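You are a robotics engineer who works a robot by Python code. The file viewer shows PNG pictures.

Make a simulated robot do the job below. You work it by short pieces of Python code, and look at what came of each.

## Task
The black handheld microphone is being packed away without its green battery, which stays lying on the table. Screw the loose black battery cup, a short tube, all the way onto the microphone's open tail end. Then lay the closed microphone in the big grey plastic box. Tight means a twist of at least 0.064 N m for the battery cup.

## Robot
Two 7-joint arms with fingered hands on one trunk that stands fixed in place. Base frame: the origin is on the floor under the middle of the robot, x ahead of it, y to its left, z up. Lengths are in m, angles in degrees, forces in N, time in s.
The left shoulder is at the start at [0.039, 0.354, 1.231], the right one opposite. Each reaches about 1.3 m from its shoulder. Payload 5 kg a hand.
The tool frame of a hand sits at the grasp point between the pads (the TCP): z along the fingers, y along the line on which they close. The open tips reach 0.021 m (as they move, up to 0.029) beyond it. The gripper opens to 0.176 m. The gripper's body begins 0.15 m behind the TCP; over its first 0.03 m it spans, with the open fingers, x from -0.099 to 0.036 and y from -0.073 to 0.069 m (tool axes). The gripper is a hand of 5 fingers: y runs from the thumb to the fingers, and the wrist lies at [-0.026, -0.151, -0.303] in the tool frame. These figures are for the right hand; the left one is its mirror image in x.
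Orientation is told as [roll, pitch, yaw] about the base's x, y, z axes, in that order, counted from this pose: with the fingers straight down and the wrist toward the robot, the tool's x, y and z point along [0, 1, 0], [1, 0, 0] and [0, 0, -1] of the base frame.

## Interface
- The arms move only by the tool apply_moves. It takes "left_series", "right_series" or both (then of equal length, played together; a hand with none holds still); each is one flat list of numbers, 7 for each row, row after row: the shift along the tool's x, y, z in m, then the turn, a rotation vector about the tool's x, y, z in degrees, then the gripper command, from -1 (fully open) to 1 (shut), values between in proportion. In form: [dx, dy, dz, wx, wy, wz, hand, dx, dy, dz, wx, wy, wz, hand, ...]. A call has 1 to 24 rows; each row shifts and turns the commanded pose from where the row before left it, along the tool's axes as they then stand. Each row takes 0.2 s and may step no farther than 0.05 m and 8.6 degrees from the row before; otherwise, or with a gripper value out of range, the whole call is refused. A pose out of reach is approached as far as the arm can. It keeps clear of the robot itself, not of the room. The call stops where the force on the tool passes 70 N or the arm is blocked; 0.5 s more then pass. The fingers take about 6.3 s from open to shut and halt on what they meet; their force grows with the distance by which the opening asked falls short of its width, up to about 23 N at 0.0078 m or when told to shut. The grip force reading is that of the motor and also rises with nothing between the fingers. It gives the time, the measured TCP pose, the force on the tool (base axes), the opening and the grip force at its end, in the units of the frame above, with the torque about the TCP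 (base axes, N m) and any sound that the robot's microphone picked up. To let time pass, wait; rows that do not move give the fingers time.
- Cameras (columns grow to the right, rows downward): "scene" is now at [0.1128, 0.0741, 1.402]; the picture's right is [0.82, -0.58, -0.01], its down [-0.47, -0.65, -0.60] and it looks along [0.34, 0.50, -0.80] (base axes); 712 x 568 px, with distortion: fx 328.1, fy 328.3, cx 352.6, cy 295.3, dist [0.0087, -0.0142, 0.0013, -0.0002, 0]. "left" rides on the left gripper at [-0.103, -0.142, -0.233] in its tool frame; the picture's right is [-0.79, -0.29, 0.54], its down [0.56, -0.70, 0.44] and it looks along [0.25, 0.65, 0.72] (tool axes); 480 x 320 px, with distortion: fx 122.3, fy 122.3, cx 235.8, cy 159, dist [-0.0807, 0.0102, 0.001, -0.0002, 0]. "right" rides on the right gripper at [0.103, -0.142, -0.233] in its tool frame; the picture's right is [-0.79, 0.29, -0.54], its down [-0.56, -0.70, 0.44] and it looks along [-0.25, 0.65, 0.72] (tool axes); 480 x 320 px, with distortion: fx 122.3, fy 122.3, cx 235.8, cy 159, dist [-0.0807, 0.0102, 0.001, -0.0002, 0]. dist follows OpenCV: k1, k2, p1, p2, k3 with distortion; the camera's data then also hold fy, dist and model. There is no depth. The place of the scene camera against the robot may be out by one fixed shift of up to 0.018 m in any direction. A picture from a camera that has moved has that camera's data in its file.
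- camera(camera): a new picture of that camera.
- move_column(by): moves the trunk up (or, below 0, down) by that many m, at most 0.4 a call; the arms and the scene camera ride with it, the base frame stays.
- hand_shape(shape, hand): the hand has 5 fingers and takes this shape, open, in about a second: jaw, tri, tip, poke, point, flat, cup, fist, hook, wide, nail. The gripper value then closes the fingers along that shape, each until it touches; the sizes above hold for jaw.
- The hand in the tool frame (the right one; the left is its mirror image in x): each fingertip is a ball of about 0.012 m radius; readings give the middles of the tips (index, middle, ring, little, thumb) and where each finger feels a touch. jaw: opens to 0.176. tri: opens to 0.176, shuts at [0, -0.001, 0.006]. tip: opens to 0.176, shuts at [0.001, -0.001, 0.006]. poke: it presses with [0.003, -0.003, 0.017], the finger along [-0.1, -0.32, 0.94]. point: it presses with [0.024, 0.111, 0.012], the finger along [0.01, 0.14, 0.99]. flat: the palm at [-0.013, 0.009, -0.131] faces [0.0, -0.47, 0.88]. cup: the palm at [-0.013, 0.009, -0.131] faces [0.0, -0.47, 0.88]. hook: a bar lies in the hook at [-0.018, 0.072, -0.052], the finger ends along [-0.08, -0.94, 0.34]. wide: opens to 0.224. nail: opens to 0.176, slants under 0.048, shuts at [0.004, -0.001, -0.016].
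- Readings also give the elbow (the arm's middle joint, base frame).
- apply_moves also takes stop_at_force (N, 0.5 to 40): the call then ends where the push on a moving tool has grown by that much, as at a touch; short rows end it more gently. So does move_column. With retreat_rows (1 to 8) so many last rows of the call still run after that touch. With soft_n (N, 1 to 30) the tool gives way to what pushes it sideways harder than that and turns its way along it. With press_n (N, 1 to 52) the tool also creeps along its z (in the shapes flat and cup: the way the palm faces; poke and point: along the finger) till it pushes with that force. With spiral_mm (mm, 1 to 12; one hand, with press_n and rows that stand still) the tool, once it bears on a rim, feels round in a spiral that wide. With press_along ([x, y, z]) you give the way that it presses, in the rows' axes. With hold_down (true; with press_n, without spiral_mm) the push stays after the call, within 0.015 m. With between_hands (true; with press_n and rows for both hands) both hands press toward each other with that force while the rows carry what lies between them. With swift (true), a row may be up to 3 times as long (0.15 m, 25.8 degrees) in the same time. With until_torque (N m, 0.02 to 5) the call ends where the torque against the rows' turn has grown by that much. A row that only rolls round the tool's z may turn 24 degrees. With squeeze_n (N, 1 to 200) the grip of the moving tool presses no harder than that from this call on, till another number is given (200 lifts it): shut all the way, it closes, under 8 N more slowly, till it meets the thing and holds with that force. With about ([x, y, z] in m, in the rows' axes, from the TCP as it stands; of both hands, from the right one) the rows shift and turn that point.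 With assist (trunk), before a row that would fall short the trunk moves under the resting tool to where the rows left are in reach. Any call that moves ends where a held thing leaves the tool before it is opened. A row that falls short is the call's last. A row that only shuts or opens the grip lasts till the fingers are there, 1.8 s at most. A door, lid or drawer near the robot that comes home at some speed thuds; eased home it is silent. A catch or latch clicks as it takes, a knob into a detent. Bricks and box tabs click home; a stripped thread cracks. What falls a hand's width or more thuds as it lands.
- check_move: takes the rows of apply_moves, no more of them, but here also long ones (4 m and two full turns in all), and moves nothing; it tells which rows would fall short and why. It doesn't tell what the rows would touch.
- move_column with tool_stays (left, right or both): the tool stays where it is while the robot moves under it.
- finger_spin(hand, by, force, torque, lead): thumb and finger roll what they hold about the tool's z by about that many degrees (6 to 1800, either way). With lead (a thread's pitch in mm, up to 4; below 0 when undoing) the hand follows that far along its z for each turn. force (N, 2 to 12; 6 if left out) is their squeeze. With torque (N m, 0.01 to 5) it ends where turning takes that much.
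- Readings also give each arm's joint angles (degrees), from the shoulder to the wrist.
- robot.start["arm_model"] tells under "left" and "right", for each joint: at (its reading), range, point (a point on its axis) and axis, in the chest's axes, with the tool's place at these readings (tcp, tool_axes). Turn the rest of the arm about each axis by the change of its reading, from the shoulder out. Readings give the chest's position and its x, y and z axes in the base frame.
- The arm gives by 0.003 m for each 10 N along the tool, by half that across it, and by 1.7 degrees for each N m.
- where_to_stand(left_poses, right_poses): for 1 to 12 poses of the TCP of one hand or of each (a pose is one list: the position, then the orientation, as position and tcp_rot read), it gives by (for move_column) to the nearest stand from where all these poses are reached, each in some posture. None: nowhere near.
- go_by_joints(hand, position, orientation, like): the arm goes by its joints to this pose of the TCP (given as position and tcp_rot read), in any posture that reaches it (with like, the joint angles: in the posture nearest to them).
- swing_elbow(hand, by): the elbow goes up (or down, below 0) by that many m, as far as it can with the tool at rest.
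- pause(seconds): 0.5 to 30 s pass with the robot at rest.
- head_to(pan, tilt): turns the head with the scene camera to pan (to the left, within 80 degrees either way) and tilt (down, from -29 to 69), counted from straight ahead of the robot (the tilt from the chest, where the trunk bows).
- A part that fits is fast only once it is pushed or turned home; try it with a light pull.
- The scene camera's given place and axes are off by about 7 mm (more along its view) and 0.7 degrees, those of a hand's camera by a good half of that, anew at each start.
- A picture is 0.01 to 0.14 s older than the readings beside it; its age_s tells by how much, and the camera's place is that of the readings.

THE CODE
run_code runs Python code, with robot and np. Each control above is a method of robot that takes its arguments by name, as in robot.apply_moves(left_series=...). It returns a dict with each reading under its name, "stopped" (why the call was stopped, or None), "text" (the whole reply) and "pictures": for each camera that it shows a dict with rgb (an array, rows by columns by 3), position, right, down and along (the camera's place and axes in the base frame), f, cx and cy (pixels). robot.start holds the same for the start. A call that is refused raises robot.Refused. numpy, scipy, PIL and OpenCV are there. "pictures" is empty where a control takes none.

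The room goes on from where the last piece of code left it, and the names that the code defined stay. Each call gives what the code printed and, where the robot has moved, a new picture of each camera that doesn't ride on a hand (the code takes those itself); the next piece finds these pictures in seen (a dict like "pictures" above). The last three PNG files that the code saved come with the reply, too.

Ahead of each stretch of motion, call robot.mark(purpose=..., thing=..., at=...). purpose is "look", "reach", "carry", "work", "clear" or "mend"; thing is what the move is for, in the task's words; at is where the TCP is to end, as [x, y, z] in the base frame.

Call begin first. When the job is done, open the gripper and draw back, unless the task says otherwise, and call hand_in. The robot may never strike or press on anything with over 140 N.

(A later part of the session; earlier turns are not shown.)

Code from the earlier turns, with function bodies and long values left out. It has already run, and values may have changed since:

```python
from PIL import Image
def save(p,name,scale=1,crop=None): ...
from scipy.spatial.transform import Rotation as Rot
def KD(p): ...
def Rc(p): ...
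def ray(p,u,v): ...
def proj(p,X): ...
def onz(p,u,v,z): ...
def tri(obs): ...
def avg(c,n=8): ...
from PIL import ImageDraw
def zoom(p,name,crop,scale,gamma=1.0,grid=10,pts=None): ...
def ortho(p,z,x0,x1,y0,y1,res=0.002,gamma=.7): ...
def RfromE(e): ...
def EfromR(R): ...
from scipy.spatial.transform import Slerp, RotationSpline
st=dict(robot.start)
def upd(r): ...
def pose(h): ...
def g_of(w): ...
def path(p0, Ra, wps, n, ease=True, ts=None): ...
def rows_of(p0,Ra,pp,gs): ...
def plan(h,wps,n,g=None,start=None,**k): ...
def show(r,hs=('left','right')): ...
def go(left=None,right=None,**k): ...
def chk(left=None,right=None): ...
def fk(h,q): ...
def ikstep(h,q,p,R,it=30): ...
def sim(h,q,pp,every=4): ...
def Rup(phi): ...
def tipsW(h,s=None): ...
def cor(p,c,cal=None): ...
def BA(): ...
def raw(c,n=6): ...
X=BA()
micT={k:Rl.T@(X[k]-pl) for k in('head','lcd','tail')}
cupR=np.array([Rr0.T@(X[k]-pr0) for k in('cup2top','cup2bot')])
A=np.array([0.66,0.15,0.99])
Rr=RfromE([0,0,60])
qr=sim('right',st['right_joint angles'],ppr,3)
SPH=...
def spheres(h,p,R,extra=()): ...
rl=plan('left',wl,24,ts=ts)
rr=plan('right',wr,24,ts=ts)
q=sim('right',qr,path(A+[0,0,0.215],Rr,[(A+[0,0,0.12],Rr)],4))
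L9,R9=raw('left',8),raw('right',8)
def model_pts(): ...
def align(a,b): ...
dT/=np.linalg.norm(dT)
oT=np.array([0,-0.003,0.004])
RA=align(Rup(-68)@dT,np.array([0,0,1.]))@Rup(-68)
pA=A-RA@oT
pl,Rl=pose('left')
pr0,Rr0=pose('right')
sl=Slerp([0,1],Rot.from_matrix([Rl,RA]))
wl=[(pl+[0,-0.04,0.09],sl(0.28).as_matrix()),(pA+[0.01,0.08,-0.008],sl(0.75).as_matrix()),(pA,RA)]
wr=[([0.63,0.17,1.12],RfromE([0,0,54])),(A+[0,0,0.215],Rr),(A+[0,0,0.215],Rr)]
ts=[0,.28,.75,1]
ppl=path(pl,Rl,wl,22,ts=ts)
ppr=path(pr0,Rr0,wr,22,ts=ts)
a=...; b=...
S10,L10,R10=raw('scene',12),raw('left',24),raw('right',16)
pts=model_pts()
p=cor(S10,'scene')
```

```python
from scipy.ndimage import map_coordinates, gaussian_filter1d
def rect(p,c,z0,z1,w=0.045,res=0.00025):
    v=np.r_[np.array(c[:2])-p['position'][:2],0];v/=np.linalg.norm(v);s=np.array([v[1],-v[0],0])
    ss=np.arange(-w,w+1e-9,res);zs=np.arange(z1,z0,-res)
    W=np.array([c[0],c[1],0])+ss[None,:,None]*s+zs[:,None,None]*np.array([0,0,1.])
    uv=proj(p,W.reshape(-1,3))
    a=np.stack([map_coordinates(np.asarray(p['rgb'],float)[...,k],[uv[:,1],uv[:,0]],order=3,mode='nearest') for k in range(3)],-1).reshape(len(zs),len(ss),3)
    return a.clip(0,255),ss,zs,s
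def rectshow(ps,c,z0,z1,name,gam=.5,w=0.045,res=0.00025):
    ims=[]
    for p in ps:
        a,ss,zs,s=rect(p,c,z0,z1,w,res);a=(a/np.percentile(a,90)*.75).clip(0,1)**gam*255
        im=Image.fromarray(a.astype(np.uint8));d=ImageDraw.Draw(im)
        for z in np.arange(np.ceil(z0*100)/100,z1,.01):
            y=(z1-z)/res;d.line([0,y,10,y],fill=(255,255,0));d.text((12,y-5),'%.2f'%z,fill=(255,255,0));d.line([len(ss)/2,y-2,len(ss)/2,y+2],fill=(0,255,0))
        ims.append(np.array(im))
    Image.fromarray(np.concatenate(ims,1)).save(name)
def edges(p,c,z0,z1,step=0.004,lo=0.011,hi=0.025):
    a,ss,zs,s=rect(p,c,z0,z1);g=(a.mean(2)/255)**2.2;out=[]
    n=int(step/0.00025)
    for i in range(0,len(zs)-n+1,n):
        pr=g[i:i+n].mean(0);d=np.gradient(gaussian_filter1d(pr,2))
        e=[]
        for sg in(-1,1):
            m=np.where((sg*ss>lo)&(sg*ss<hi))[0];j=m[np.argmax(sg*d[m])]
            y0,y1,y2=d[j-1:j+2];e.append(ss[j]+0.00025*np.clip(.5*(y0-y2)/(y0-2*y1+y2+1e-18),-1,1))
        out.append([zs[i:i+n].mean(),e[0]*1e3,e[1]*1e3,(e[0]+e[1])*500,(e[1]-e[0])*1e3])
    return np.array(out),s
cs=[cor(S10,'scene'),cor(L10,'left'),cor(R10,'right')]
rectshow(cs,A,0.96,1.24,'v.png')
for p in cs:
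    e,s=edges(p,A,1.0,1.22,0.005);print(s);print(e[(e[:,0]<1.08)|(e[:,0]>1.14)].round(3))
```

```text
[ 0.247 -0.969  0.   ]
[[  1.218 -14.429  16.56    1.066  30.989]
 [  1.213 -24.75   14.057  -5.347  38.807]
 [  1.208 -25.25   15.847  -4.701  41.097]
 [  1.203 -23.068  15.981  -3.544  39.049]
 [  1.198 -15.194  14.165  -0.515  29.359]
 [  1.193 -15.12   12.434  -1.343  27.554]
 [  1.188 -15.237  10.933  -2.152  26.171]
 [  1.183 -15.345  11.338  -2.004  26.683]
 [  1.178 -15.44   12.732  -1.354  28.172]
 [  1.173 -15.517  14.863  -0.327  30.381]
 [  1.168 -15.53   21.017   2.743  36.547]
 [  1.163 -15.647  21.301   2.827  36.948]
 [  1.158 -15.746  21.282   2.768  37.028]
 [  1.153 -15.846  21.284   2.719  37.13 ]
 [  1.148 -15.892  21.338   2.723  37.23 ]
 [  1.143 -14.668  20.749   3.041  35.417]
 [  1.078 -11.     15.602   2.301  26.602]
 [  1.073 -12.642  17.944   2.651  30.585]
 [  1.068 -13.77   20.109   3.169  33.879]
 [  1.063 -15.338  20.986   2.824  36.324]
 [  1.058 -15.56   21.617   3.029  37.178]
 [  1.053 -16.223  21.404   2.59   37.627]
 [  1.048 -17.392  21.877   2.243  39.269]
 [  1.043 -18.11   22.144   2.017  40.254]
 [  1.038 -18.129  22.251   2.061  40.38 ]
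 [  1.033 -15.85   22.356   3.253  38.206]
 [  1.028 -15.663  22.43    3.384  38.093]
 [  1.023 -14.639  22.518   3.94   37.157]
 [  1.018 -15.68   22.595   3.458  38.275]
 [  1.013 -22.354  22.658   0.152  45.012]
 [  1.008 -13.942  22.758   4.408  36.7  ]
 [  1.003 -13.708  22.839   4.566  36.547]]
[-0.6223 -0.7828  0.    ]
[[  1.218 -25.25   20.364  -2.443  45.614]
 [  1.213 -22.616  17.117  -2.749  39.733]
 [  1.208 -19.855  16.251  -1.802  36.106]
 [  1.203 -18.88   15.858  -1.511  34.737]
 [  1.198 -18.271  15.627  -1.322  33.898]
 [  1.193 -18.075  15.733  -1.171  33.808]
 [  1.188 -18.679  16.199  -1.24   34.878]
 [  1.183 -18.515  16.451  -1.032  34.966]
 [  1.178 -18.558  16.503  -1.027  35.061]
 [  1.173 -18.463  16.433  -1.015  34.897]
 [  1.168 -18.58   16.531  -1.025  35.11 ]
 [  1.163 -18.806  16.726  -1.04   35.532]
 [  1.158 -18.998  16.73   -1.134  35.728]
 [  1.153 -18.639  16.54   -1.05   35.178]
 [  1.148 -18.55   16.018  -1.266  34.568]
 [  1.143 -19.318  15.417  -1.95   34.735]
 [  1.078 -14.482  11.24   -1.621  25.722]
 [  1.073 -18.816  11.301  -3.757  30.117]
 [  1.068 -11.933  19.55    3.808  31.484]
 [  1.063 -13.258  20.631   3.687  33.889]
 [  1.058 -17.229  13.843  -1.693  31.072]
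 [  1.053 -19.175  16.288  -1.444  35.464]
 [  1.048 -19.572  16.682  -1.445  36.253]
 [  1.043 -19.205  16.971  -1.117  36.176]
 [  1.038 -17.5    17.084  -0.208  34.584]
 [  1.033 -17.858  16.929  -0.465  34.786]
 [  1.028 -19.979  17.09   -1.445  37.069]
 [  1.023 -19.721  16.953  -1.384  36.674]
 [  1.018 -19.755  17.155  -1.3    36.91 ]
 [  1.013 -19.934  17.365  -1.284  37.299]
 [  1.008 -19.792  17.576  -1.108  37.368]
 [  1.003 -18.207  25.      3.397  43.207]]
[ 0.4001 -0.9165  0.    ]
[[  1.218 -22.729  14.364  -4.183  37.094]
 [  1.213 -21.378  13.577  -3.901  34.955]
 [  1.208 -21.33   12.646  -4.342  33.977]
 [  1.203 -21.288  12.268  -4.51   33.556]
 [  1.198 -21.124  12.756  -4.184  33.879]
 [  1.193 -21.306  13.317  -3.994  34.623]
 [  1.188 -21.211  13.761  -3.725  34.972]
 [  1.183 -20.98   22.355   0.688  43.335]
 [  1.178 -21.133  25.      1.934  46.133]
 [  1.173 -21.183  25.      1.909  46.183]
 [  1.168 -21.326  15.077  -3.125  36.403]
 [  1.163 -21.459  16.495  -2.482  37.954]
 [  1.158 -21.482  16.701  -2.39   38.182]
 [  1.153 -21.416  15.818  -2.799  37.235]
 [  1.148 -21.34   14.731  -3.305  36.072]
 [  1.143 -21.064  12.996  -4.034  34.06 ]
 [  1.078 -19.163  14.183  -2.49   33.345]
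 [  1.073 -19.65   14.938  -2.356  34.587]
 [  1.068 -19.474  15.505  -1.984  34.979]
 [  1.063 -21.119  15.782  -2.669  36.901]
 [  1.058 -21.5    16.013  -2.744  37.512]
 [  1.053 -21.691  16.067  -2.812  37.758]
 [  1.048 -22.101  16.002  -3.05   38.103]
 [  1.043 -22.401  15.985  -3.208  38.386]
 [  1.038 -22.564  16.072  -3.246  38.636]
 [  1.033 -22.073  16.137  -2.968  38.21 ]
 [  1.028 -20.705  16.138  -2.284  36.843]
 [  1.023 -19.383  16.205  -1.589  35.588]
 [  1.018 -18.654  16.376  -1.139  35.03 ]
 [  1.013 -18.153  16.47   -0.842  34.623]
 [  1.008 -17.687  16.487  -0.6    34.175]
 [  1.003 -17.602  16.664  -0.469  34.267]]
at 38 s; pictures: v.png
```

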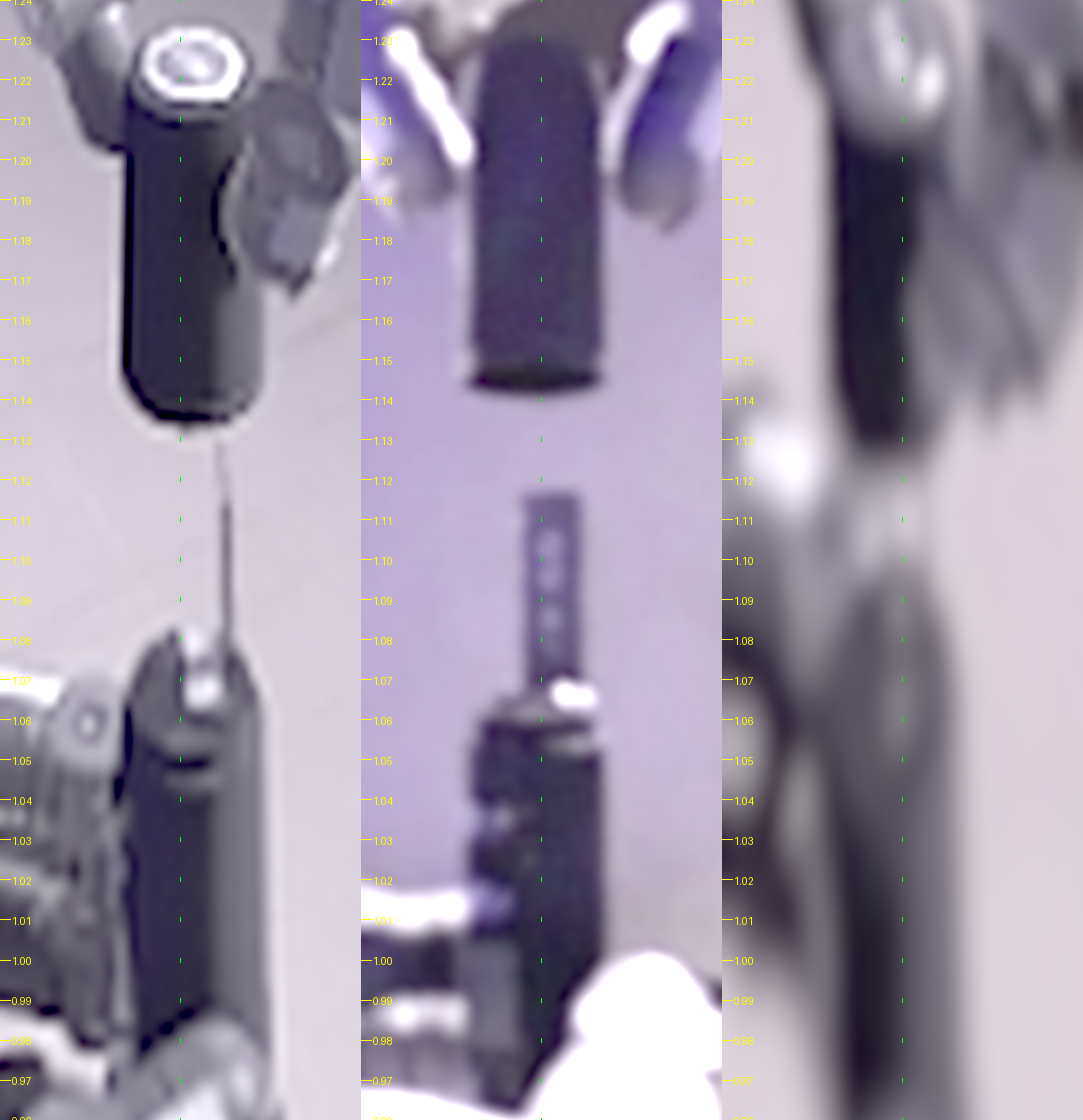

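```python
robot.mark(purpose='work',thing='battery cup onto the microphone tail',at=[0.66,0.151,1.116])
pr0,Rr0=pose('right')
r=go(right=plan('right',[(pr0+[0,0,-0.075],Rr0)],15,ease=False),stop_at_force=4)
def look(z0=1.0,z1=1.19,n=(10,24,8),name='v.png'):
    global cs
    cs=[cor(raw(c,k),c) for c,k in zip(('scene','left','right'),n)]
    rectshow(cs,A,z0,z1,name,res=0.0002,w=0.04)
look()
for p in cs[:2]:
    e,s=edges(p,A,1.01,1.14,0.005);print(s);print(e.round(3))
```

```text
t 41.8 stopped None
{'position': [0.66, 0.1518, 1.1312], 'tcp_rot': [-0.1, 0.2, 59.9], 'wrist_force': [0.3, -0.5, -0.5], 'torque': [0.03, 0.02, 0.03], 'width': 0.0343, 'finger_force': 9.9, 'shape': 'tip', 'fingertips': [[0.0005, 0.0299, 0.0071], [-0.0155, -0.0036, -0.1026], [-0.0436, -0.007, -0.1154], [-0.0652, -0.0104, -0.1243], [0.0006, -0.0295, 0.0045]], 'touch': [[0.0004, 0.0193, 0.0073], None, None, None, [0.0002, -0.0188, 0.0052]], 'joint angles': [93.6, 14.9, -89.8, 100.6, -106.2, 57.9, -148.9], 'elbow': [0.5167, -0.449, 1.4388], "right joints allow a turn about the tool's z of": [140.0, -10.0]}
{'chest position': [0.0236, -0.0003, 1.4133]}
[ 0.2471 -0.969   0.    ]
[[  1.138 -24.75   16.393  -4.178  41.143]
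 [  1.133 -25.055  15.043  -5.006  40.098]
 [  1.128 -16.005  23.371   3.683  39.375]
 [  1.123 -16.12   17.86    0.87   33.98 ]
 [  1.118 -15.928  17.803   0.937  33.73 ]
 [  1.113 -15.894  11.172  -2.361  27.066]
 [  1.108 -15.621  24.75    4.564  40.371]
 [  1.103 -15.236  23.31    4.037  38.546]
 [  1.098 -15.121  15.088  -0.017  30.209]
 [  1.093 -15.052  21.909   3.429  36.961]
 [  1.088 -15.14   22.132   3.496  37.272]
 [  1.083 -15.254  22.224   3.485  37.478]
 [  1.078 -15.315  22.291   3.488  37.606]
 [  1.073 -15.256  22.261   3.503  37.517]
 [  1.068 -14.732  20.697   2.982  35.429]
 [  1.063 -15.299  21.337   3.019  36.636]
 [  1.058 -21.81   21.681  -0.064  43.492]
 [  1.053 -16.692  21.485   2.396  38.178]
 [  1.048 -17.274  22.051   2.388  39.325]
 [  1.043 -18.185  22.279   2.047  40.464]
 [  1.038 -17.878  22.303   2.212  40.181]
 [  1.033 -15.726  22.417   3.346  38.143]
 [  1.028 -16.608  22.492   2.942  39.1  ]
 [  1.023 -15.994  22.613   3.309  38.607]
 [  1.018 -15.852  22.662   3.405  38.514]
 [  1.013 -15.613  22.729   3.558  38.342]]
[-0.6219 -0.7831  0.    ]
[[  1.138 -23.6    18.128  -2.736  41.728]
 [  1.133 -19.593  16.721  -1.436  36.315]
 [  1.128 -18.475  16.378  -1.048  34.853]
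 [  1.123 -17.876  16.421  -0.727  34.297]
 [  1.118 -18.979  16.995  -0.992  35.974]
 [  1.113 -19.31   17.478  -0.916  36.789]
 [  1.108 -19.092  17.714  -0.689  36.807]
 [  1.103 -18.831  17.562  -0.635  36.392]
 [  1.098 -18.889  17.611  -0.639  36.5  ]
 [  1.093 -18.86   17.812  -0.524  36.673]
 [  1.088 -18.964  18.146  -0.409  37.11 ]
 [  1.083 -18.914  18.188  -0.363  37.102]
 [  1.078 -18.891  18.096  -0.398  36.987]
 [  1.073 -18.331  17.576  -0.378  35.907]
 [  1.068 -11.741  10.75   -0.496  22.491]
 [  1.063 -16.678  13.037  -1.82   29.715]
 [  1.058 -17.358  13.77   -1.794  31.128]
 [  1.053 -19.248  16.658  -1.295  35.907]
 [  1.048 -18.123  16.607  -0.758  34.73 ]
 [  1.043 -17.306  16.833  -0.237  34.139]
 [  1.038 -17.64   16.991  -0.324  34.631]
 [  1.033 -17.738  16.877  -0.431  34.615]
 [  1.028 -19.808  17.055  -1.376  36.864]
 [  1.023 -19.58   17.134  -1.223  36.714]
 [  1.018 -19.728  17.183  -1.273  36.912]
 [  1.013 -19.808  17.514  -1.147  37.323]]
at 42 s; pictures: scene, v.png
```

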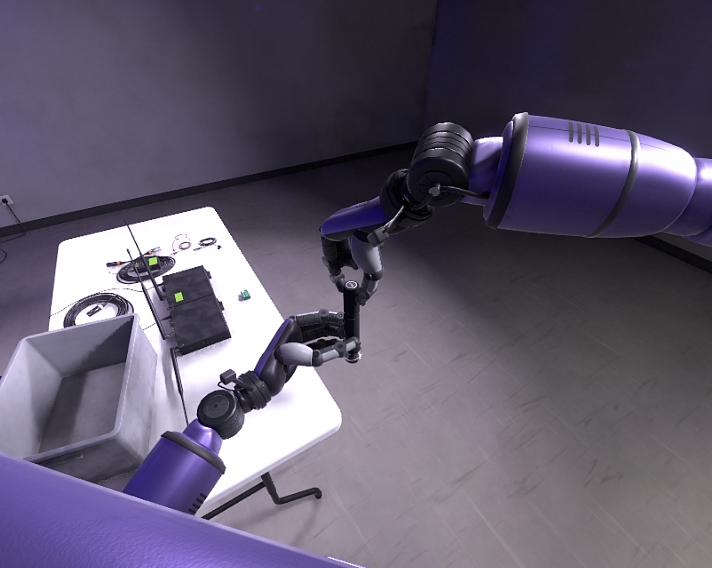

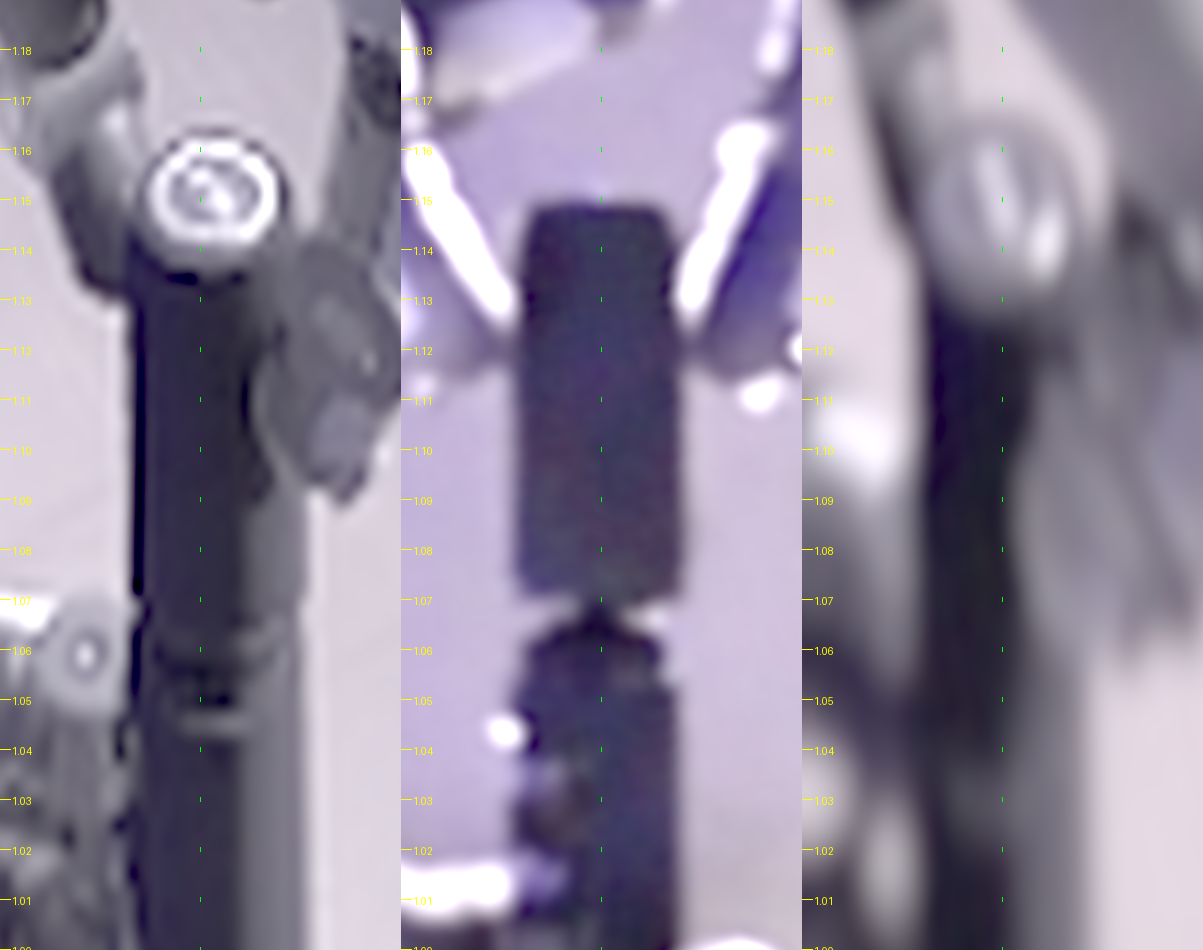

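```python
pr0,Rr0=pose('right')
d=np.array([0.0008,0.0005,0])
r=go(right=plan('right',[(pr0+d+[0,0,-0.004],Rr0),(pr0+d+[0,0,-0.020],Rr0)],16,ease=False),stop_at_force=3)
show(r,['left'])
look()
for p in cs[:2]:
    e,s=edges(p,A,1.01,1.11,0.005);print(s);print(e.round(3))
```

```text
t 45.0 stopped stopped in row 13 (right hand): the force on the tool changed by as much as was asked; the commanded pose now lies on the row's line, as far along as the tool got
{'position': [0.6599, 0.1509, 1.1185], 'tcp_rot': [-0.1, 0.2, 59.9], 'wrist_force': [-0.5, 0.5, 1.2], 'torque': [-0.02, 0.0, -0.02], 'width': 0.0343, 'finger_force': 9.9, 'shape': 'tip', 'fingertips': [[-0.0004, 0.0284, 0.0067], [-0.0155, -0.0036, -0.1026], [-0.0436, -0.007, -0.1154], [-0.0652, -0.0104, -0.1243], [0.0006, -0.0295, 0.0045]], 'touch': [[0.0012, 0.0188, 0.0072], None, None, None, [-0.0004, -0.0184, 0.0051]], 'joint angles': [92.8, 14.9, -90.3, 100.6, -107.1, 57.3, -148.8], 'elbow': [0.5153, -0.4486, 1.431], "right joints allow a turn about the tool's z of": [150.0, -10.0]}
{'chest position': [0.0239, -0.0001, 1.4133], 'stopped in row 13 (right hand)': "the force on the tool changed by as much as was asked; the commanded pose now lies on the row's line, as far along as the tool got"}
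t 45.0 stopped stopped in row 13 (right hand): the force on the tool changed by as much as was asked; the commanded pose now lies on the row's line, as far along as the tool got
{'position': [0.6621, 0.1552, 0.9888], 'tcp_rot': [-93.9, -1.1, 22.0], 'wrist_force': [0.1, -0.7, -5.0], 'torque': [0.0, -0.03, -0.05], 'width': 0.0315, 'finger_force': 22.6, 'shape': 'jaw', 'fingertips': [[-0.0103, 0.0246, 0.0071], [0.0193, 0.0258, 0.0069], [0.0482, 0.0234, -0.0003], [0.0741, 0.0255, -0.0219], [0.0, -0.0321, 0.005]], 'touch': [[-0.0106, 0.0151, 0.0067], [0.0191, 0.0155, 0.0069], [0.0474, 0.0147, 0.0006], None, [0.0006, -0.0214, 0.0055]], 'joint angles': [-13.1, 11.7, -6.2, 111.9, 95.6, -20.9, 7.4], 'elbow': [-0.0573, 0.4514, 0.9313]}
{'chest position': [0.0239, -0.0001, 1.4133], 'stopped in row 13 (right hand)': "the force on the tool changed by as much as was asked; the commanded pose now lies on the row's line, as far along as the tool got"}
[ 0.2469 -0.969   0.    ]
[[  1.108 -16.093  17.982   0.945  34.075]
 [  1.103 -15.775  11.289  -2.243  27.064]
 [  1.098 -15.441  11.098  -2.172  26.539]
 [  1.093 -15.329  22.757   3.714  38.087]
 [  1.088 -15.201  22.231   3.515  37.432]
 [  1.083 -15.314  15.242  -0.036  30.556]
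 [  1.078 -15.379  21.852   3.236  37.231]
 [  1.073 -15.299  22.222   3.461  37.522]
 [  1.068 -15.331  22.314   3.491  37.646]
 [  1.063 -15.38   22.43    3.525  37.81 ]
 [  1.058 -15.381  22.17    3.394  37.552]
 [  1.053 -15.885  22.072   3.094  37.958]
 [  1.048 -17.029  22.214   2.593  39.243]
 [  1.043 -17.93   22.33    2.2    40.26 ]
 [  1.038 -16.989  22.395   2.703  39.383]
 [  1.033 -16.042  22.471   3.215  38.513]
 [  1.028 -15.481  22.774   3.647  38.255]
 [  1.023 -15.588  23.007   3.709  38.595]
 [  1.018 -15.881  23.068   3.594  38.948]
 [  1.013 -15.481  23.163   3.841  38.644]]
[-0.6184 -0.7859  0.    ]
[[  1.108 -16.566  17.138   0.286  33.704]
 [  1.103 -17.792  17.919   0.064  35.711]
 [  1.098 -18.221  18.38    0.08   36.602]
 [  1.093 -18.06   18.753   0.346  36.813]
 [  1.088 -17.816  19.202   0.693  37.018]
 [  1.083 -17.848  18.762   0.457  36.611]
 [  1.078 -17.922  18.816   0.447  36.738]
 [  1.073 -17.978  18.708   0.365  36.686]
 [  1.068 -18.22   18.622   0.201  36.842]
 [  1.063 -17.921  18.364   0.222  36.285]
 [  1.058 -17.     17.684   0.342  34.683]
 [  1.053 -17.138  17.416   0.139  34.555]
 [  1.048 -17.695  18.37    0.338  36.065]
 [  1.043 -17.789  18.464   0.338  36.253]
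 [  1.038 -16.867  18.623   0.878  35.49 ]
 [  1.033 -15.558  18.762   1.602  34.32 ]
 [  1.028 -17.72   18.637   0.459  36.357]
 [  1.023 -18.277  18.532   0.128  36.809]
 [  1.018 -18.114  18.643   0.265  36.757]
 [  1.013 -18.114  18.94    0.413  37.054]]
at 45 s; pictures: scene, v.png
```

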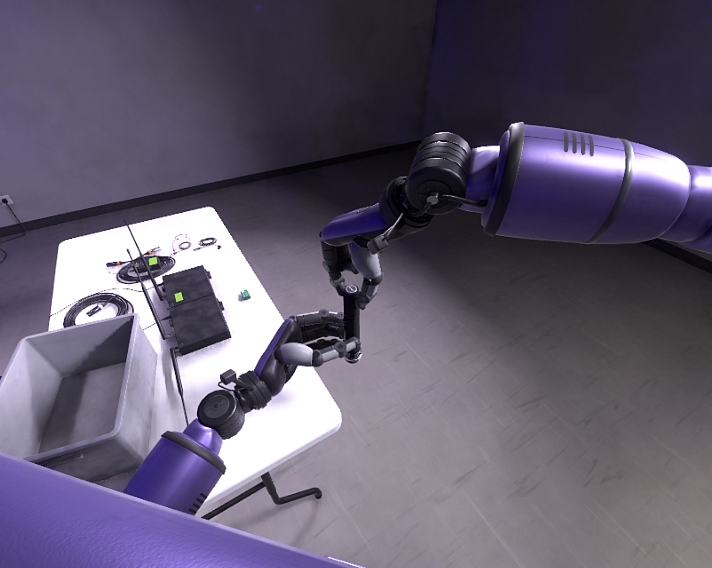

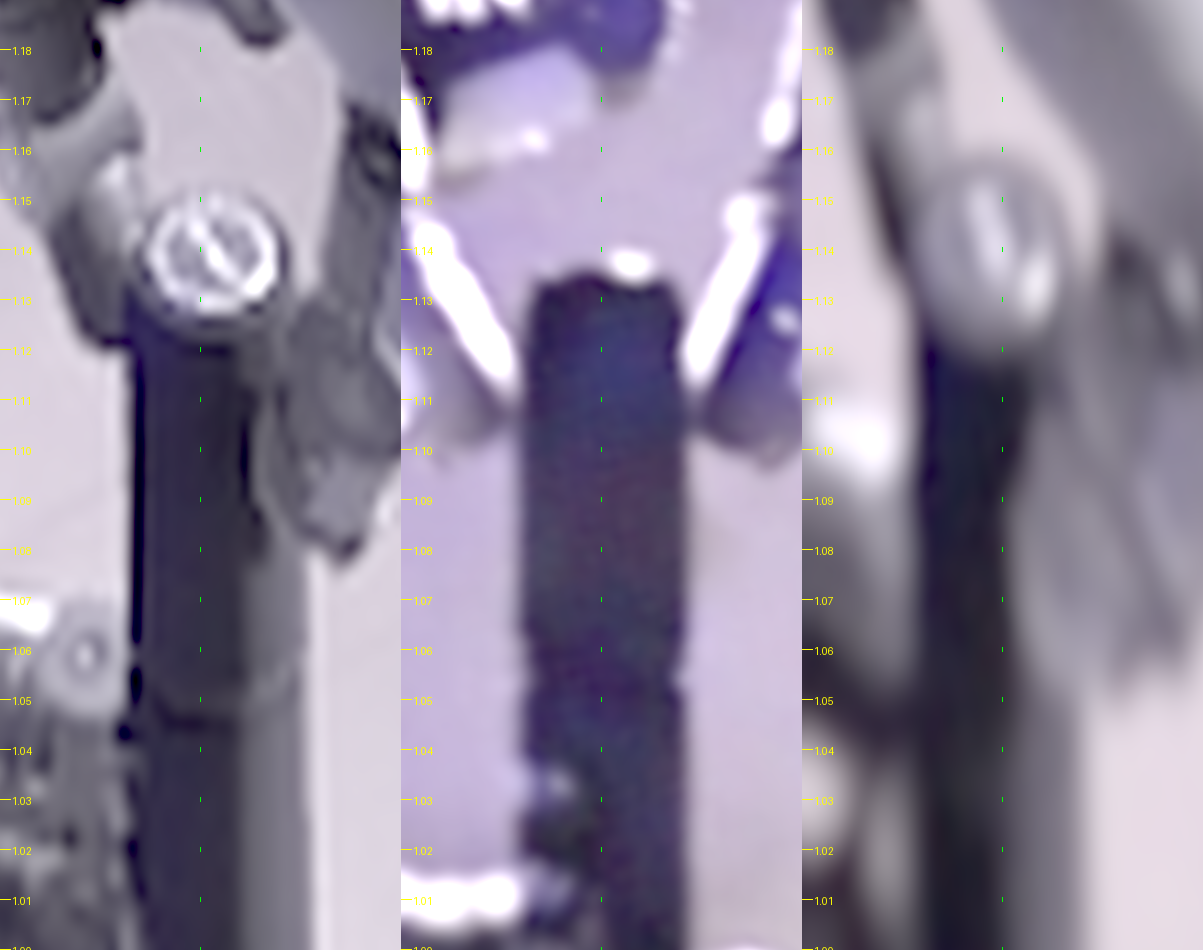

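```python
Lref=dict(cs[1]);Sref=dict(cs[0]);hist=[(cs[0],cs[1])]
def mon(n=(10,32)):
    s=cor(raw('scene',n[0]),'scene');l=dict(Lref);l['rgb']=raw('left',n[1])['rgb'];hist.append((s,l))
    hh=[hist[0]]+hist[1:][-3:]
    rectshow([h[0] for h in hh],A,1.02,1.17,'vs.png',res=0.0002,w=0.032,gam=0.8)
    rectshow([h[1] for h in hh],A,1.0,1.16,'vl.png',res=0.0002,w=0.032)
    for s_,l_ in hh:
        a,ss,zs,_=rect(l_,A,1.03,1.15);g=a.mean(2)
        pr=g[:,(ss>-.011)&(ss<-.003)].mean(1);m=zs>1.12;dd=-np.gradient(pr);j=np.argmax(dd*m)
        pg=g[:,(abs(ss)>.0145)&(abs(ss)<.018)].mean(1);k=(zs>1.045)&(zs<1.066);base=np.interp(zs[k],[1.045,1.066],[pg[k][-1],pg[k][0]])
        print('top z %.4f'%zs[j],'gap signal %.2f at %.4f'%((pg[k]-base).max(),zs[k][np.argmax(pg[k]-base)]))
robot.mark(purpose='work',thing='screw the battery cup on',at=[0.66,0.151,1.115])
r=upd(robot.finger_spin(hand='right',by=120,force=6,torque=0.1,lead=1.5));print(r['text'])
mon()
```

```text
t: 53.8
left_position: [0.6619, 0.1553, 0.9891]
left_tcp_rot: [-93.9, -1.1, 22.0]
left_wrist_force: [-0.1, 0.1, -2.9]
left_torque: [0.04, 0.02, 0.03]
left_width: 0.0317
left_finger_force: 22.4
left_shape: jaw
left_fingertips: [[-0.0103, 0.0246, 0.0071], [0.0191, 0.0253, 0.0054], [0.0481, 0.0254, 0.0004], [0.0741, 0.0255, -0.0219], [0.0, -0.0321, 0.005]]
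left_touch: [[-0.0101, 0.0168, 0.0068], [0.0185, 0.0151, 0.0056], [0.0476, 0.0133, -0.0003], -, [-0.0003, -0.021, 0.0056]]
left_joint angles: [-13.1, 11.7, -6.1, 111.9, 95.6, -21.0, 7.4]
left_elbow: [-0.0573, 0.4514, 0.9313]
right_position: [0.6601, 0.1507, 1.1181]
right_tcp_rot: [-0.3, 0.2, 60.3]
right_wrist_force: [-0.2, -0.1, -1.2]
right_torque: [-0.11, -0.06, 0.05]
right_width: 0.0394
right_finger_force: 0.1
right_shape: tip
right_fingertips: [[0.0107, 0.0301, 0.007], [-0.015, -0.0063, -0.0889], [-0.0426, -0.01, -0.1033], [-0.0635, -0.0124, -0.115], [-0.012, -0.0324, 0.0047]]
right_joint angles: [92.8, 14.9, -90.3, 100.4, -106.9, 57.1, -149.4]
right_elbow: [0.5152, -0.4483, 1.4304]
trunk travel left (down, up): [-0.571, 0.23]
chest position: [0.0236, -0.0001, 1.4133]
chest axes: [[0.9996, 0.0, -0.0276], [0.0, 1.0, -0.0001], [0.0276, 0.0001, 0.9996]]
head pan, tilt: [13.9, 40.1]
fingers rolled: 121.0
strokes: 4
top z 1.1352 gap signal 7.54 at 1.0542
top z 1.1347 gap signal 5.76 at 1.0542
at 54 s; pictures: scene, vs.png, vl.png
```

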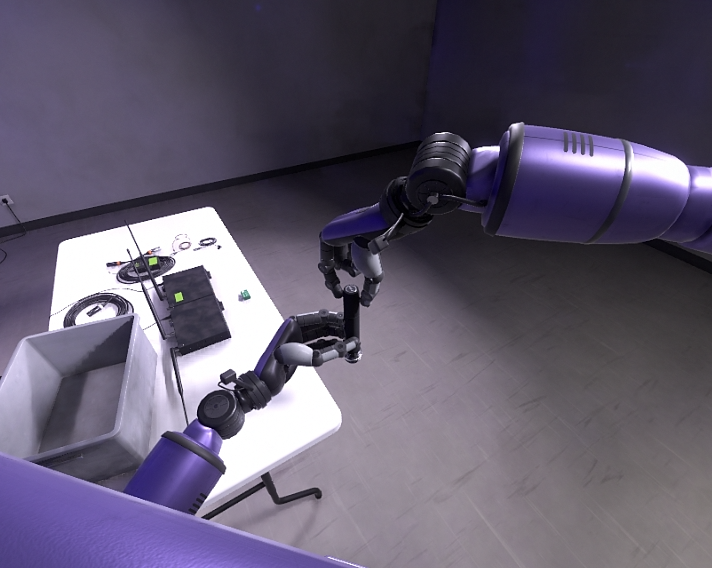

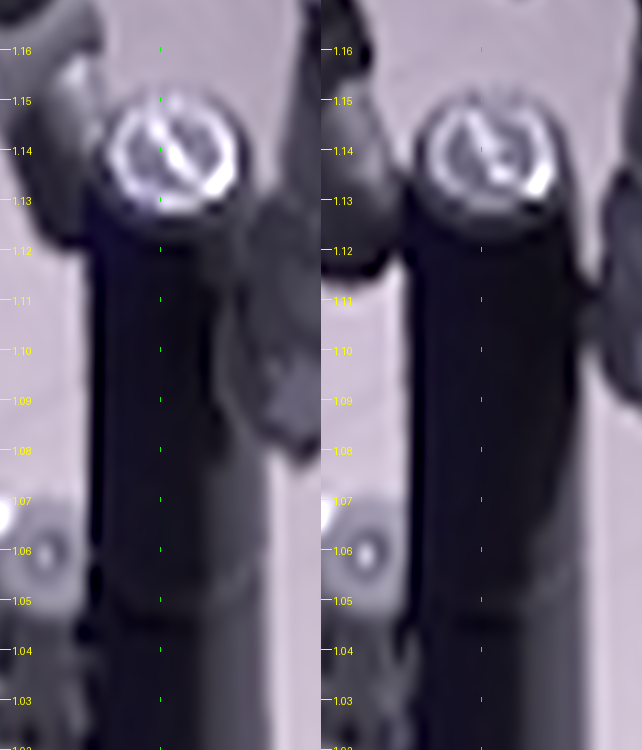

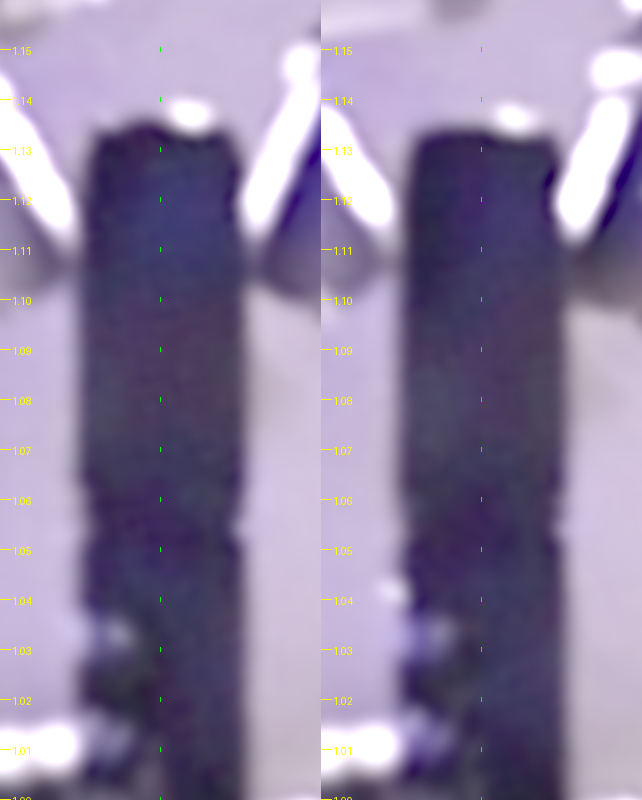

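```python
def tail(r): print(r['text'][r['text'].find('right_position'):]);print(r['stopped'])
r=upd(robot.finger_spin(hand='right',by=300,force=6,torque=0.1,lead=1.5));tail(r)
mon()
```

```text
right_position: [0.6604, 0.1517, 1.117]
right_tcp_rot: [-0.1, 0.2, 60.1]
right_wrist_force: [-0.7, 0.1, -1.2]
right_mean force: [0.12, -0.43, -0.1]
right_torque: [0.0, -0.03, -0.01]
right_width: 0.044
right_finger_force: 0.0
right_shape: tip
right_fingertips: [[-0.0004, 0.0358, 0.007], [-0.0147, -0.0051, -0.0897], [-0.0432, -0.0112, -0.1033], [-0.0645, -0.011, -0.1139], [-0.0005, -0.034, 0.0056]]
right_joint angles: [92.6, 15.0, -90.3, 100.4, -106.8, 57.0, -149.4]
right_elbow: [0.5164, -0.4482, 1.426]
trunk travel left (down, up): [-0.571, 0.23]
chest position: [0.0237, -0.0003, 1.4133]
chest axes: [[0.9996, 0.0, -0.0276], [0.0, 1.0, 0.0], [0.0276, 0.0, 0.9996]]
head pan, tilt: [13.9, 40.1]
fingers rolled: 259.0
strokes: 6
stopped: the twist at the wrist rose to the torque asked for
the twist at the wrist rose to the torque asked for
top z 1.1352 gap signal 7.54 at 1.0542
top z 1.1347 gap signal 5.76 at 1.0542
top z 1.1327 gap signal 2.52 at 1.0575
at 69 s; pictures: scene, vs.png, vl.png
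```

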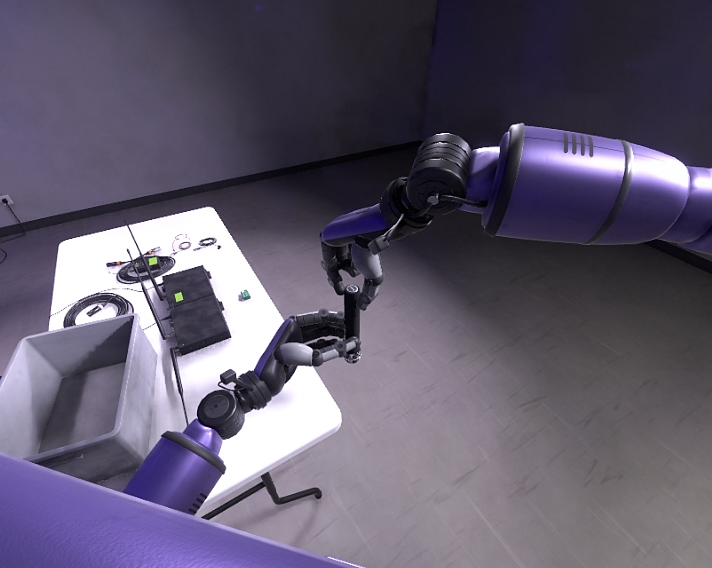

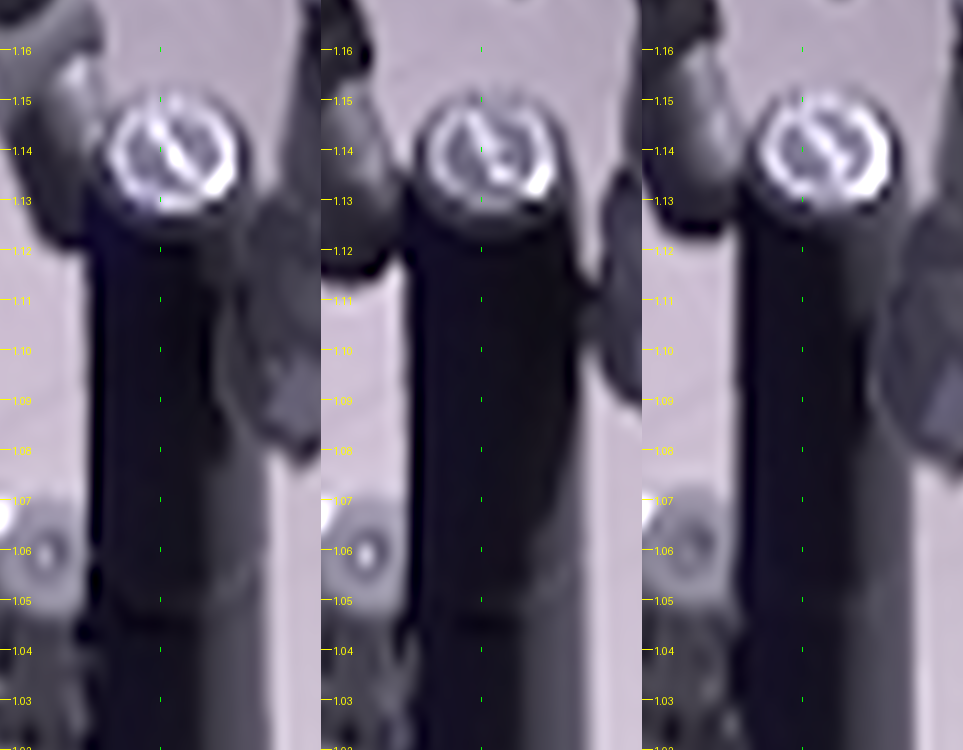

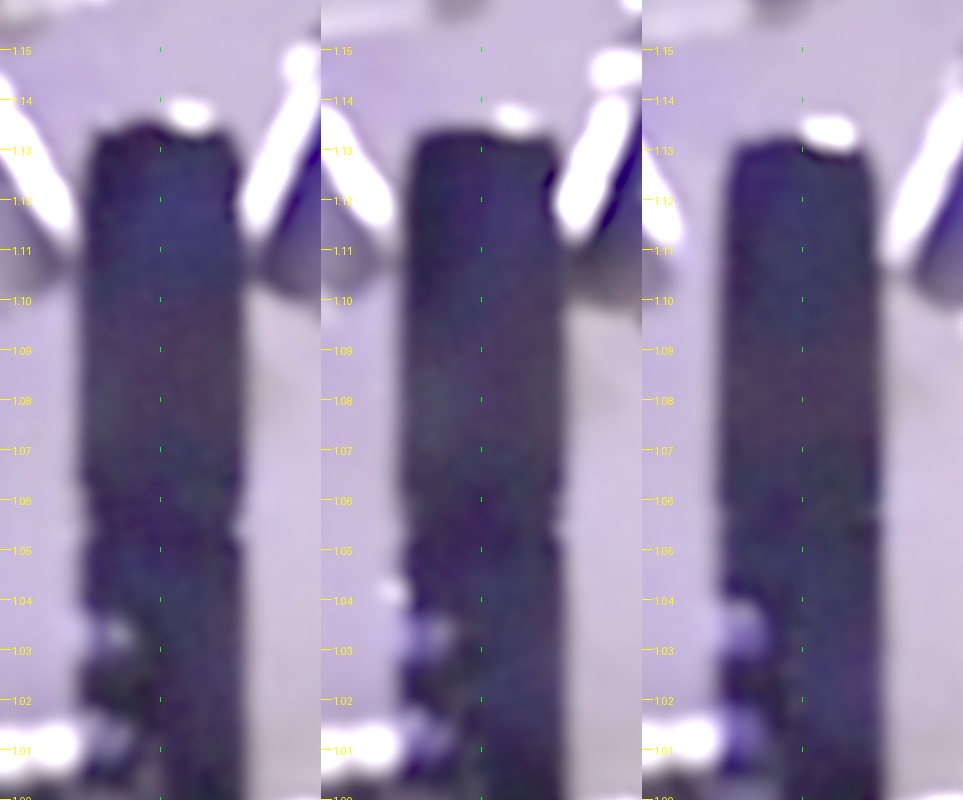

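```python
show(r,['left'])
q=robot.camera(camera='left');print(q.keys());print(q['text'])
rectshow([hist[-1][0],hist[-1][1],cor(raw('right',10),'right')],A,0.97,1.16,'v.png',res=0.0002,w=0.04,gam=0.4)
```

```text
t 68.6 stopped the twist at the wrist rose to the torque asked for
{'position': [0.662, 0.1552, 0.989], 'tcp_rot': [-93.9, -1.1, 22.0], 'wrist_force': [0.0, 0.0, -1.8], 'mean force': [0.06, 0.48, -2.43], 'torque': [0.02, 0.03, 0.02], 'width': 0.0306, 'finger_force': 21.7, 'shape': 'jaw', 'fingertips': [[-0.0109, 0.026, 0.0067], [0.0189, 0.0263, 0.0061], [0.0481, 0.0254, 0.0004], [0.0739, 0.0241, -0.0219], [-0.0008, -0.031, 0.0048]], 'touch': [[-0.0115, 0.016, 0.0079], [0.0182, 0.0156, 0.006], [0.0468, 0.0156, -0.0001], [0.0772, 0.0155, -0.0163], [0.0004, -0.0214, 0.0047]], 'joint angles': [-13.1, 11.7, -6.1, 111.9, 95.6, -21.0, 7.4], 'elbow': [-0.0573, 0.4514, 0.9313]}
{'chest position': [0.0237, -0.0003, 1.4133], 'fingers rolled': 259.0, 'strokes': 6}
dict_keys(['stopped', 'text', 'taken', 'pictures'])
taken
at 69 s; pictures: v.png
```

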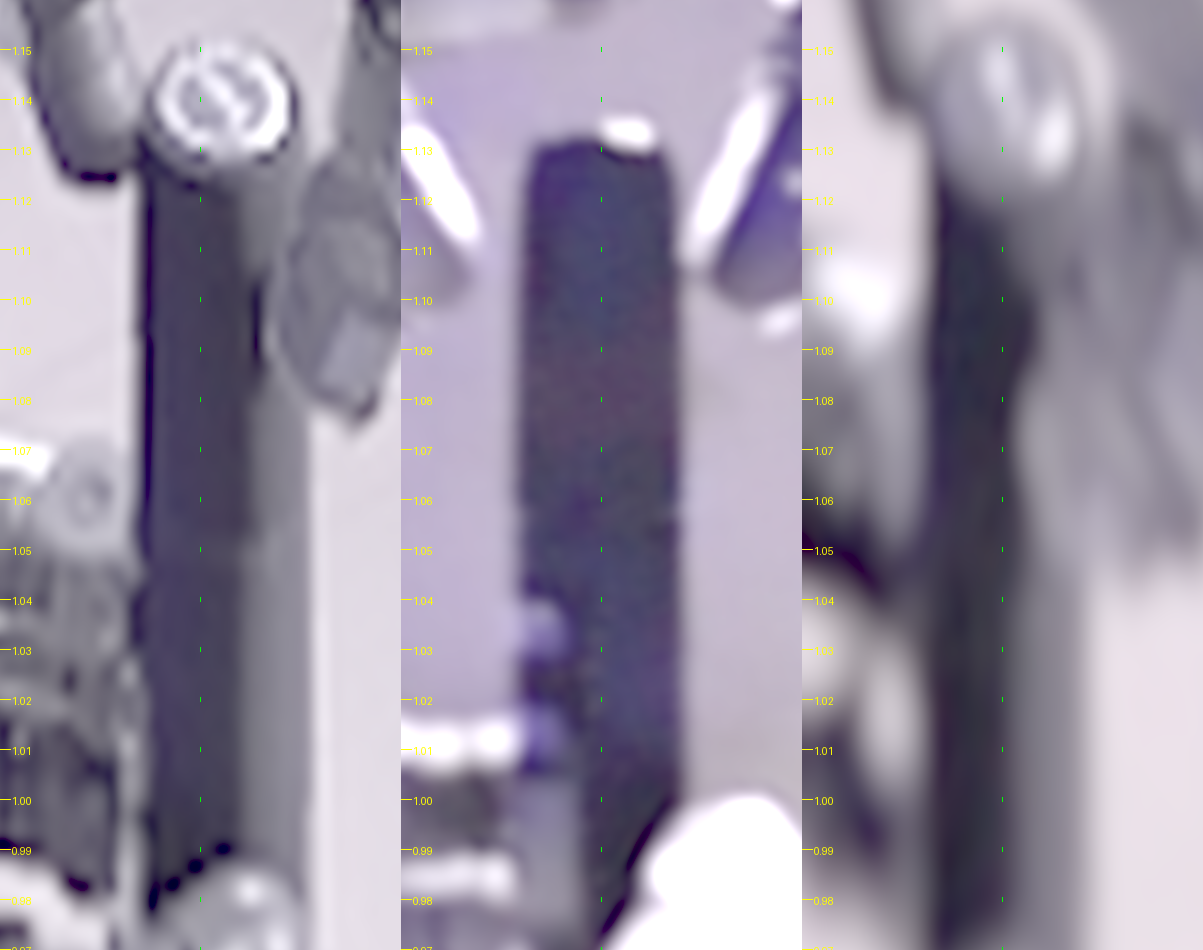

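```python
for i in (0,-1):
    for p in hist[i]:
        e,s=edges(p,A,1.06,1.11,0.01);print(i,s,e[:,1].round(1),e[:,2].round(1))
pr0,Rr0=pose('right')
robot.mark(purpose='work',thing='check that the battery cup is tight',at=[0.6615,0.150,1.117])
rows=np.r_[plan('right',[(pr0+[0.0012,-0.0016,0],Rr0)],1,g=1,ease=False),[[0,0,0,0,0,0,1]]]
r=go(right=rows,squeeze_n=12);show(r,['left'])
r=go(right=[[0,0,0,0,0,1.0,1]]*12,until_torque=0.1);show(r,['left'])
T=[(r['right_torque'][2],r['left_torque'][2])]
for i in range(3):
    r=upd(robot.pause(seconds=0.5));T.append((r['right_torque'][2],r['left_torque'][2]))
print(T,np.mean(T,0));print(r['text'])
mon()
```

```text
0 [ 0.2469 -0.969   0.    ] [-15.9 -15.4 -15.3 -15.3 -15.4] [11.6 11.2 14.1 22.1 22.4]
0 [-0.6184 -0.7859  0.    ] [-17.3 -18.1 -17.8 -17.9 -18.1] [17.7 18.5 19.  18.7 18.5]
-1 [ 0.2472 -0.969   0.    ] [-14.4 -14.5 -14.4 -14.5 -14.3] [14.7 13.3 14.3 22.6 22.7]
-1 [-0.6184 -0.7859  0.    ] [-18.4 -18.5 -18.6 -18.8 -18.9] [17.  17.5 17.6 17.7 17.5]
t 69.5 stopped None
{'position': [0.6622, 0.1507, 1.117], 'tcp_rot': [-0.1, 0.2, 60.1], 'wrist_force': [-0.3, -0.3, 0.5], 'torque': [-0.04, -0.02, 0.0], 'width': 0.0322, 'finger_force': 11.6, 'shape': 'tip', 'fingertips': [[0.0012, 0.0289, 0.0073], [-0.0145, -0.0073, -0.087], [-0.043, -0.0118, -0.1009], [-0.0631, -0.0139, -0.1117], [-0.0003, -0.0304, 0.0058]], 'touch': [[-0.0006, 0.019, 0.0071], None, None, None, [-0.0023, -0.0197, 0.0048]], 'joint angles': [92.6, 15.1, -90.3, 100.3, -106.8, 57.0, -149.5], 'elbow': [0.5114, -0.4496, 1.4302], "right joints allow a turn about the tool's z of": [150.0, -10.0]}
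{'chest position': [0.0237, -0.0001, 1.4133]}
t 69.5 stopped None
{'position': [0.6621, 0.1551, 0.9891], 'tcp_rot': [-93.9, -1.0, 22.0], 'wrist_force': [0.1, -0.3, -1.9], 'torque': [0.04, 0.02, 0.04], 'width': 0.0306, 'finger_force': 21.9, 'shape': 'jaw', 'fingertips': [[-0.0109, 0.026, 0.0067], [0.0189, 0.0263, 0.0061], [0.0481, 0.0254, 0.0004], [0.0739, 0.0241, -0.0219], [-0.0008, -0.031, 0.0048]], 'touch': [[-0.0105, 0.0163, 0.0075], [0.0181, 0.015, 0.0061], [0.0469, 0.0154, -0.0001], [0.0773, 0.0147, -0.0173], [0.0, -0.0213, 0.005]], 'joint angles': [-13.1, 11.9, -6.3, 111.9, 95.3, -20.8, 7.8], 'elbow': [-0.0591, 0.4547, 0.9296]}
{'chest position': [0.0237, -0.0001, 1.4133]}
t 71.9 stopped stopped in row 9 (right hand): the torque grew by the amount asked; the commanded pose is now the measured one
{'position': [0.6603, 0.1502, 1.1164], 'tcp_rot': [0.1, 0.1, 52.6], 'wrist_force': [0.3, 0.1, 0.0], 'torque': [0.08, -0.04, 0.21], 'width': 0.0312, 'finger_force': 11.9, 'shape': 'tip', 'fingertips': [[0.0012, 0.0289, 0.0073], [-0.0155, -0.004, -0.1029], [-0.0431, -0.0087, -0.1149], [-0.0645, -0.0087, -0.1241], [-0.002, -0.029, 0.0053]], 'touch': [[0.0002, 0.0207, 0.007], None, None, None, [-0.0031, -0.0187, 0.0049]], 'joint angles': [93.2, 14.6, -91.0, 102.3, -112.1, 59.8, -138.2], 'elbow': [0.5125, -0.4422, 1.4301], "right joints allow a turn about the tool's z of": [140.0, -20.0]}
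{'chest position': [0.0236, -0.0002, 1.4133], 'stopped in row 9 (right hand)': 'the torque grew by the amount asked; the commanded pose is now the measured one'}
t 71.9 stopped stopped in row 9 (right hand): the torque grew by the amount asked; the commanded pose is now the measured one
{'position': [0.6629, 0.1549, 0.9884], 'tcp_rot': [-93.7, -1.1, 21.7], 'wrist_force': [1.4, -1.0, -1.4], 'torque': [0.1, 0.06, -0.17], 'width': 0.0304, 'finger_force': 22.1, 'shape': 'jaw', 'fingertips': [[-0.0109, 0.026, 0.0067], [0.0197, 0.0255, 0.0071], [0.0481, 0.0254, 0.0004], [0.0739, 0.0241, -0.0219], [-0.0008, -0.031, 0.0048]], 'touch': [[-0.0104, 0.0157, 0.007], [0.0192, 0.0164, 0.0067], [0.0468, 0.015, 0.0005], [0.0774, 0.015, -0.0179], [-0.0004, -0.0205, 0.0052]], 'joint angles': [-12.9, 12.1, -6.3, 111.9, 95.4, -21.0, 7.9], 'elbow': [-0.0554, 0.4527, 0.931]}
{'chest position': [0.0236, -0.0002, 1.4133], 'stopped in row 9 (right hand)': 'the torque grew by the amount asked; the commanded pose is now the measured one'}
[(0.21, -0.17), (0.2, -0.17), (0.18, -0.18), (0.27, -0.23)] [ 0.215  -0.1875]
t: 73.4
left_position: [0.6628, 0.1551, 0.9883]
left_tcp_rot: [-94.0, -1.2, 21.6]
left_wrist_force: [0.2, -0.7, -1.8]
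left_mean force: [0.12, -0.64, -2.13]
left_torque: [0.07, 0.01, -0.23]
left_width: 0.0304
left_finger_force: 21.9
left_shape: jaw
left_fingertips: [[-0.0109, 0.026, 0.0067], [0.0197, 0.0255, 0.0071], [0.0481, 0.0254, 0.0004], [0.0739, 0.0241, -0.0219], [-0.0003, -0.0311, 0.005]]
left_touch: [[-0.0106, 0.016, 0.0076], [0.0194, 0.0154, 0.0056], [0.0471, 0.0151, 0.0001], [0.077, 0.0163, -0.0179], [0.0006, -0.0212, 0.0052]]
left_joint angles: [-12.9, 12.0, -6.2, 111.8, 95.6, -21.2, 7.6]
left_elbow: [-0.0554, 0.4527, 0.931]
right_position: [0.6604, 0.1501, 1.1164]
right_tcp_rot: [0.1, 0.1, 52.5]
right_wrist_force: [0.0, 0.2, -0.3]
right_mean force: [-0.48, 1.08, 0.0]
right_torque: [0.01, 0.01, 0.27]
right_width: 0.0311
right_finger_force: 12.1
right_shape: tip
right_fingertips: [[0.0012, 0.0289, 0.0073], [-0.0155, -0.004, -0.1029], [-0.0431, -0.0087, -0.1149], [-0.0645, -0.0087, -0.1241], [-0.0004, -0.0281, 0.0048]]
right_touch: [[0.0002, 0.0191, 0.0071], -, -, -, [-0.0021, -0.0184, 0.0051]]
right_joint angles: [93.2, 14.6, -90.9, 102.2, -112.0, 59.8, -138.4]
right_elbow: [0.5125, -0.4422, 1.4301]
trunk travel left (down, up): [-0.571, 0.23]
chest position: [0.0237, -0.0002, 1.4133]
chest axes: [[0.9996, 0.0, -0.0277], [0.0, 1.0, -0.0001], [0.0277, 0.0001, 0.9996]]
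head pan, tilt: [13.9, 40.1]
top z 1.1352 gap signal 7.54 at 1.0542
top z 1.1347 gap signal 5.76 at 1.0542
top z 1.1327 gap signal 2.52 at 1.0575
top z 1.1322 gap signal 3.13 at 1.0567
at 73 s; pictures: scene, vs.png, vl.png
```

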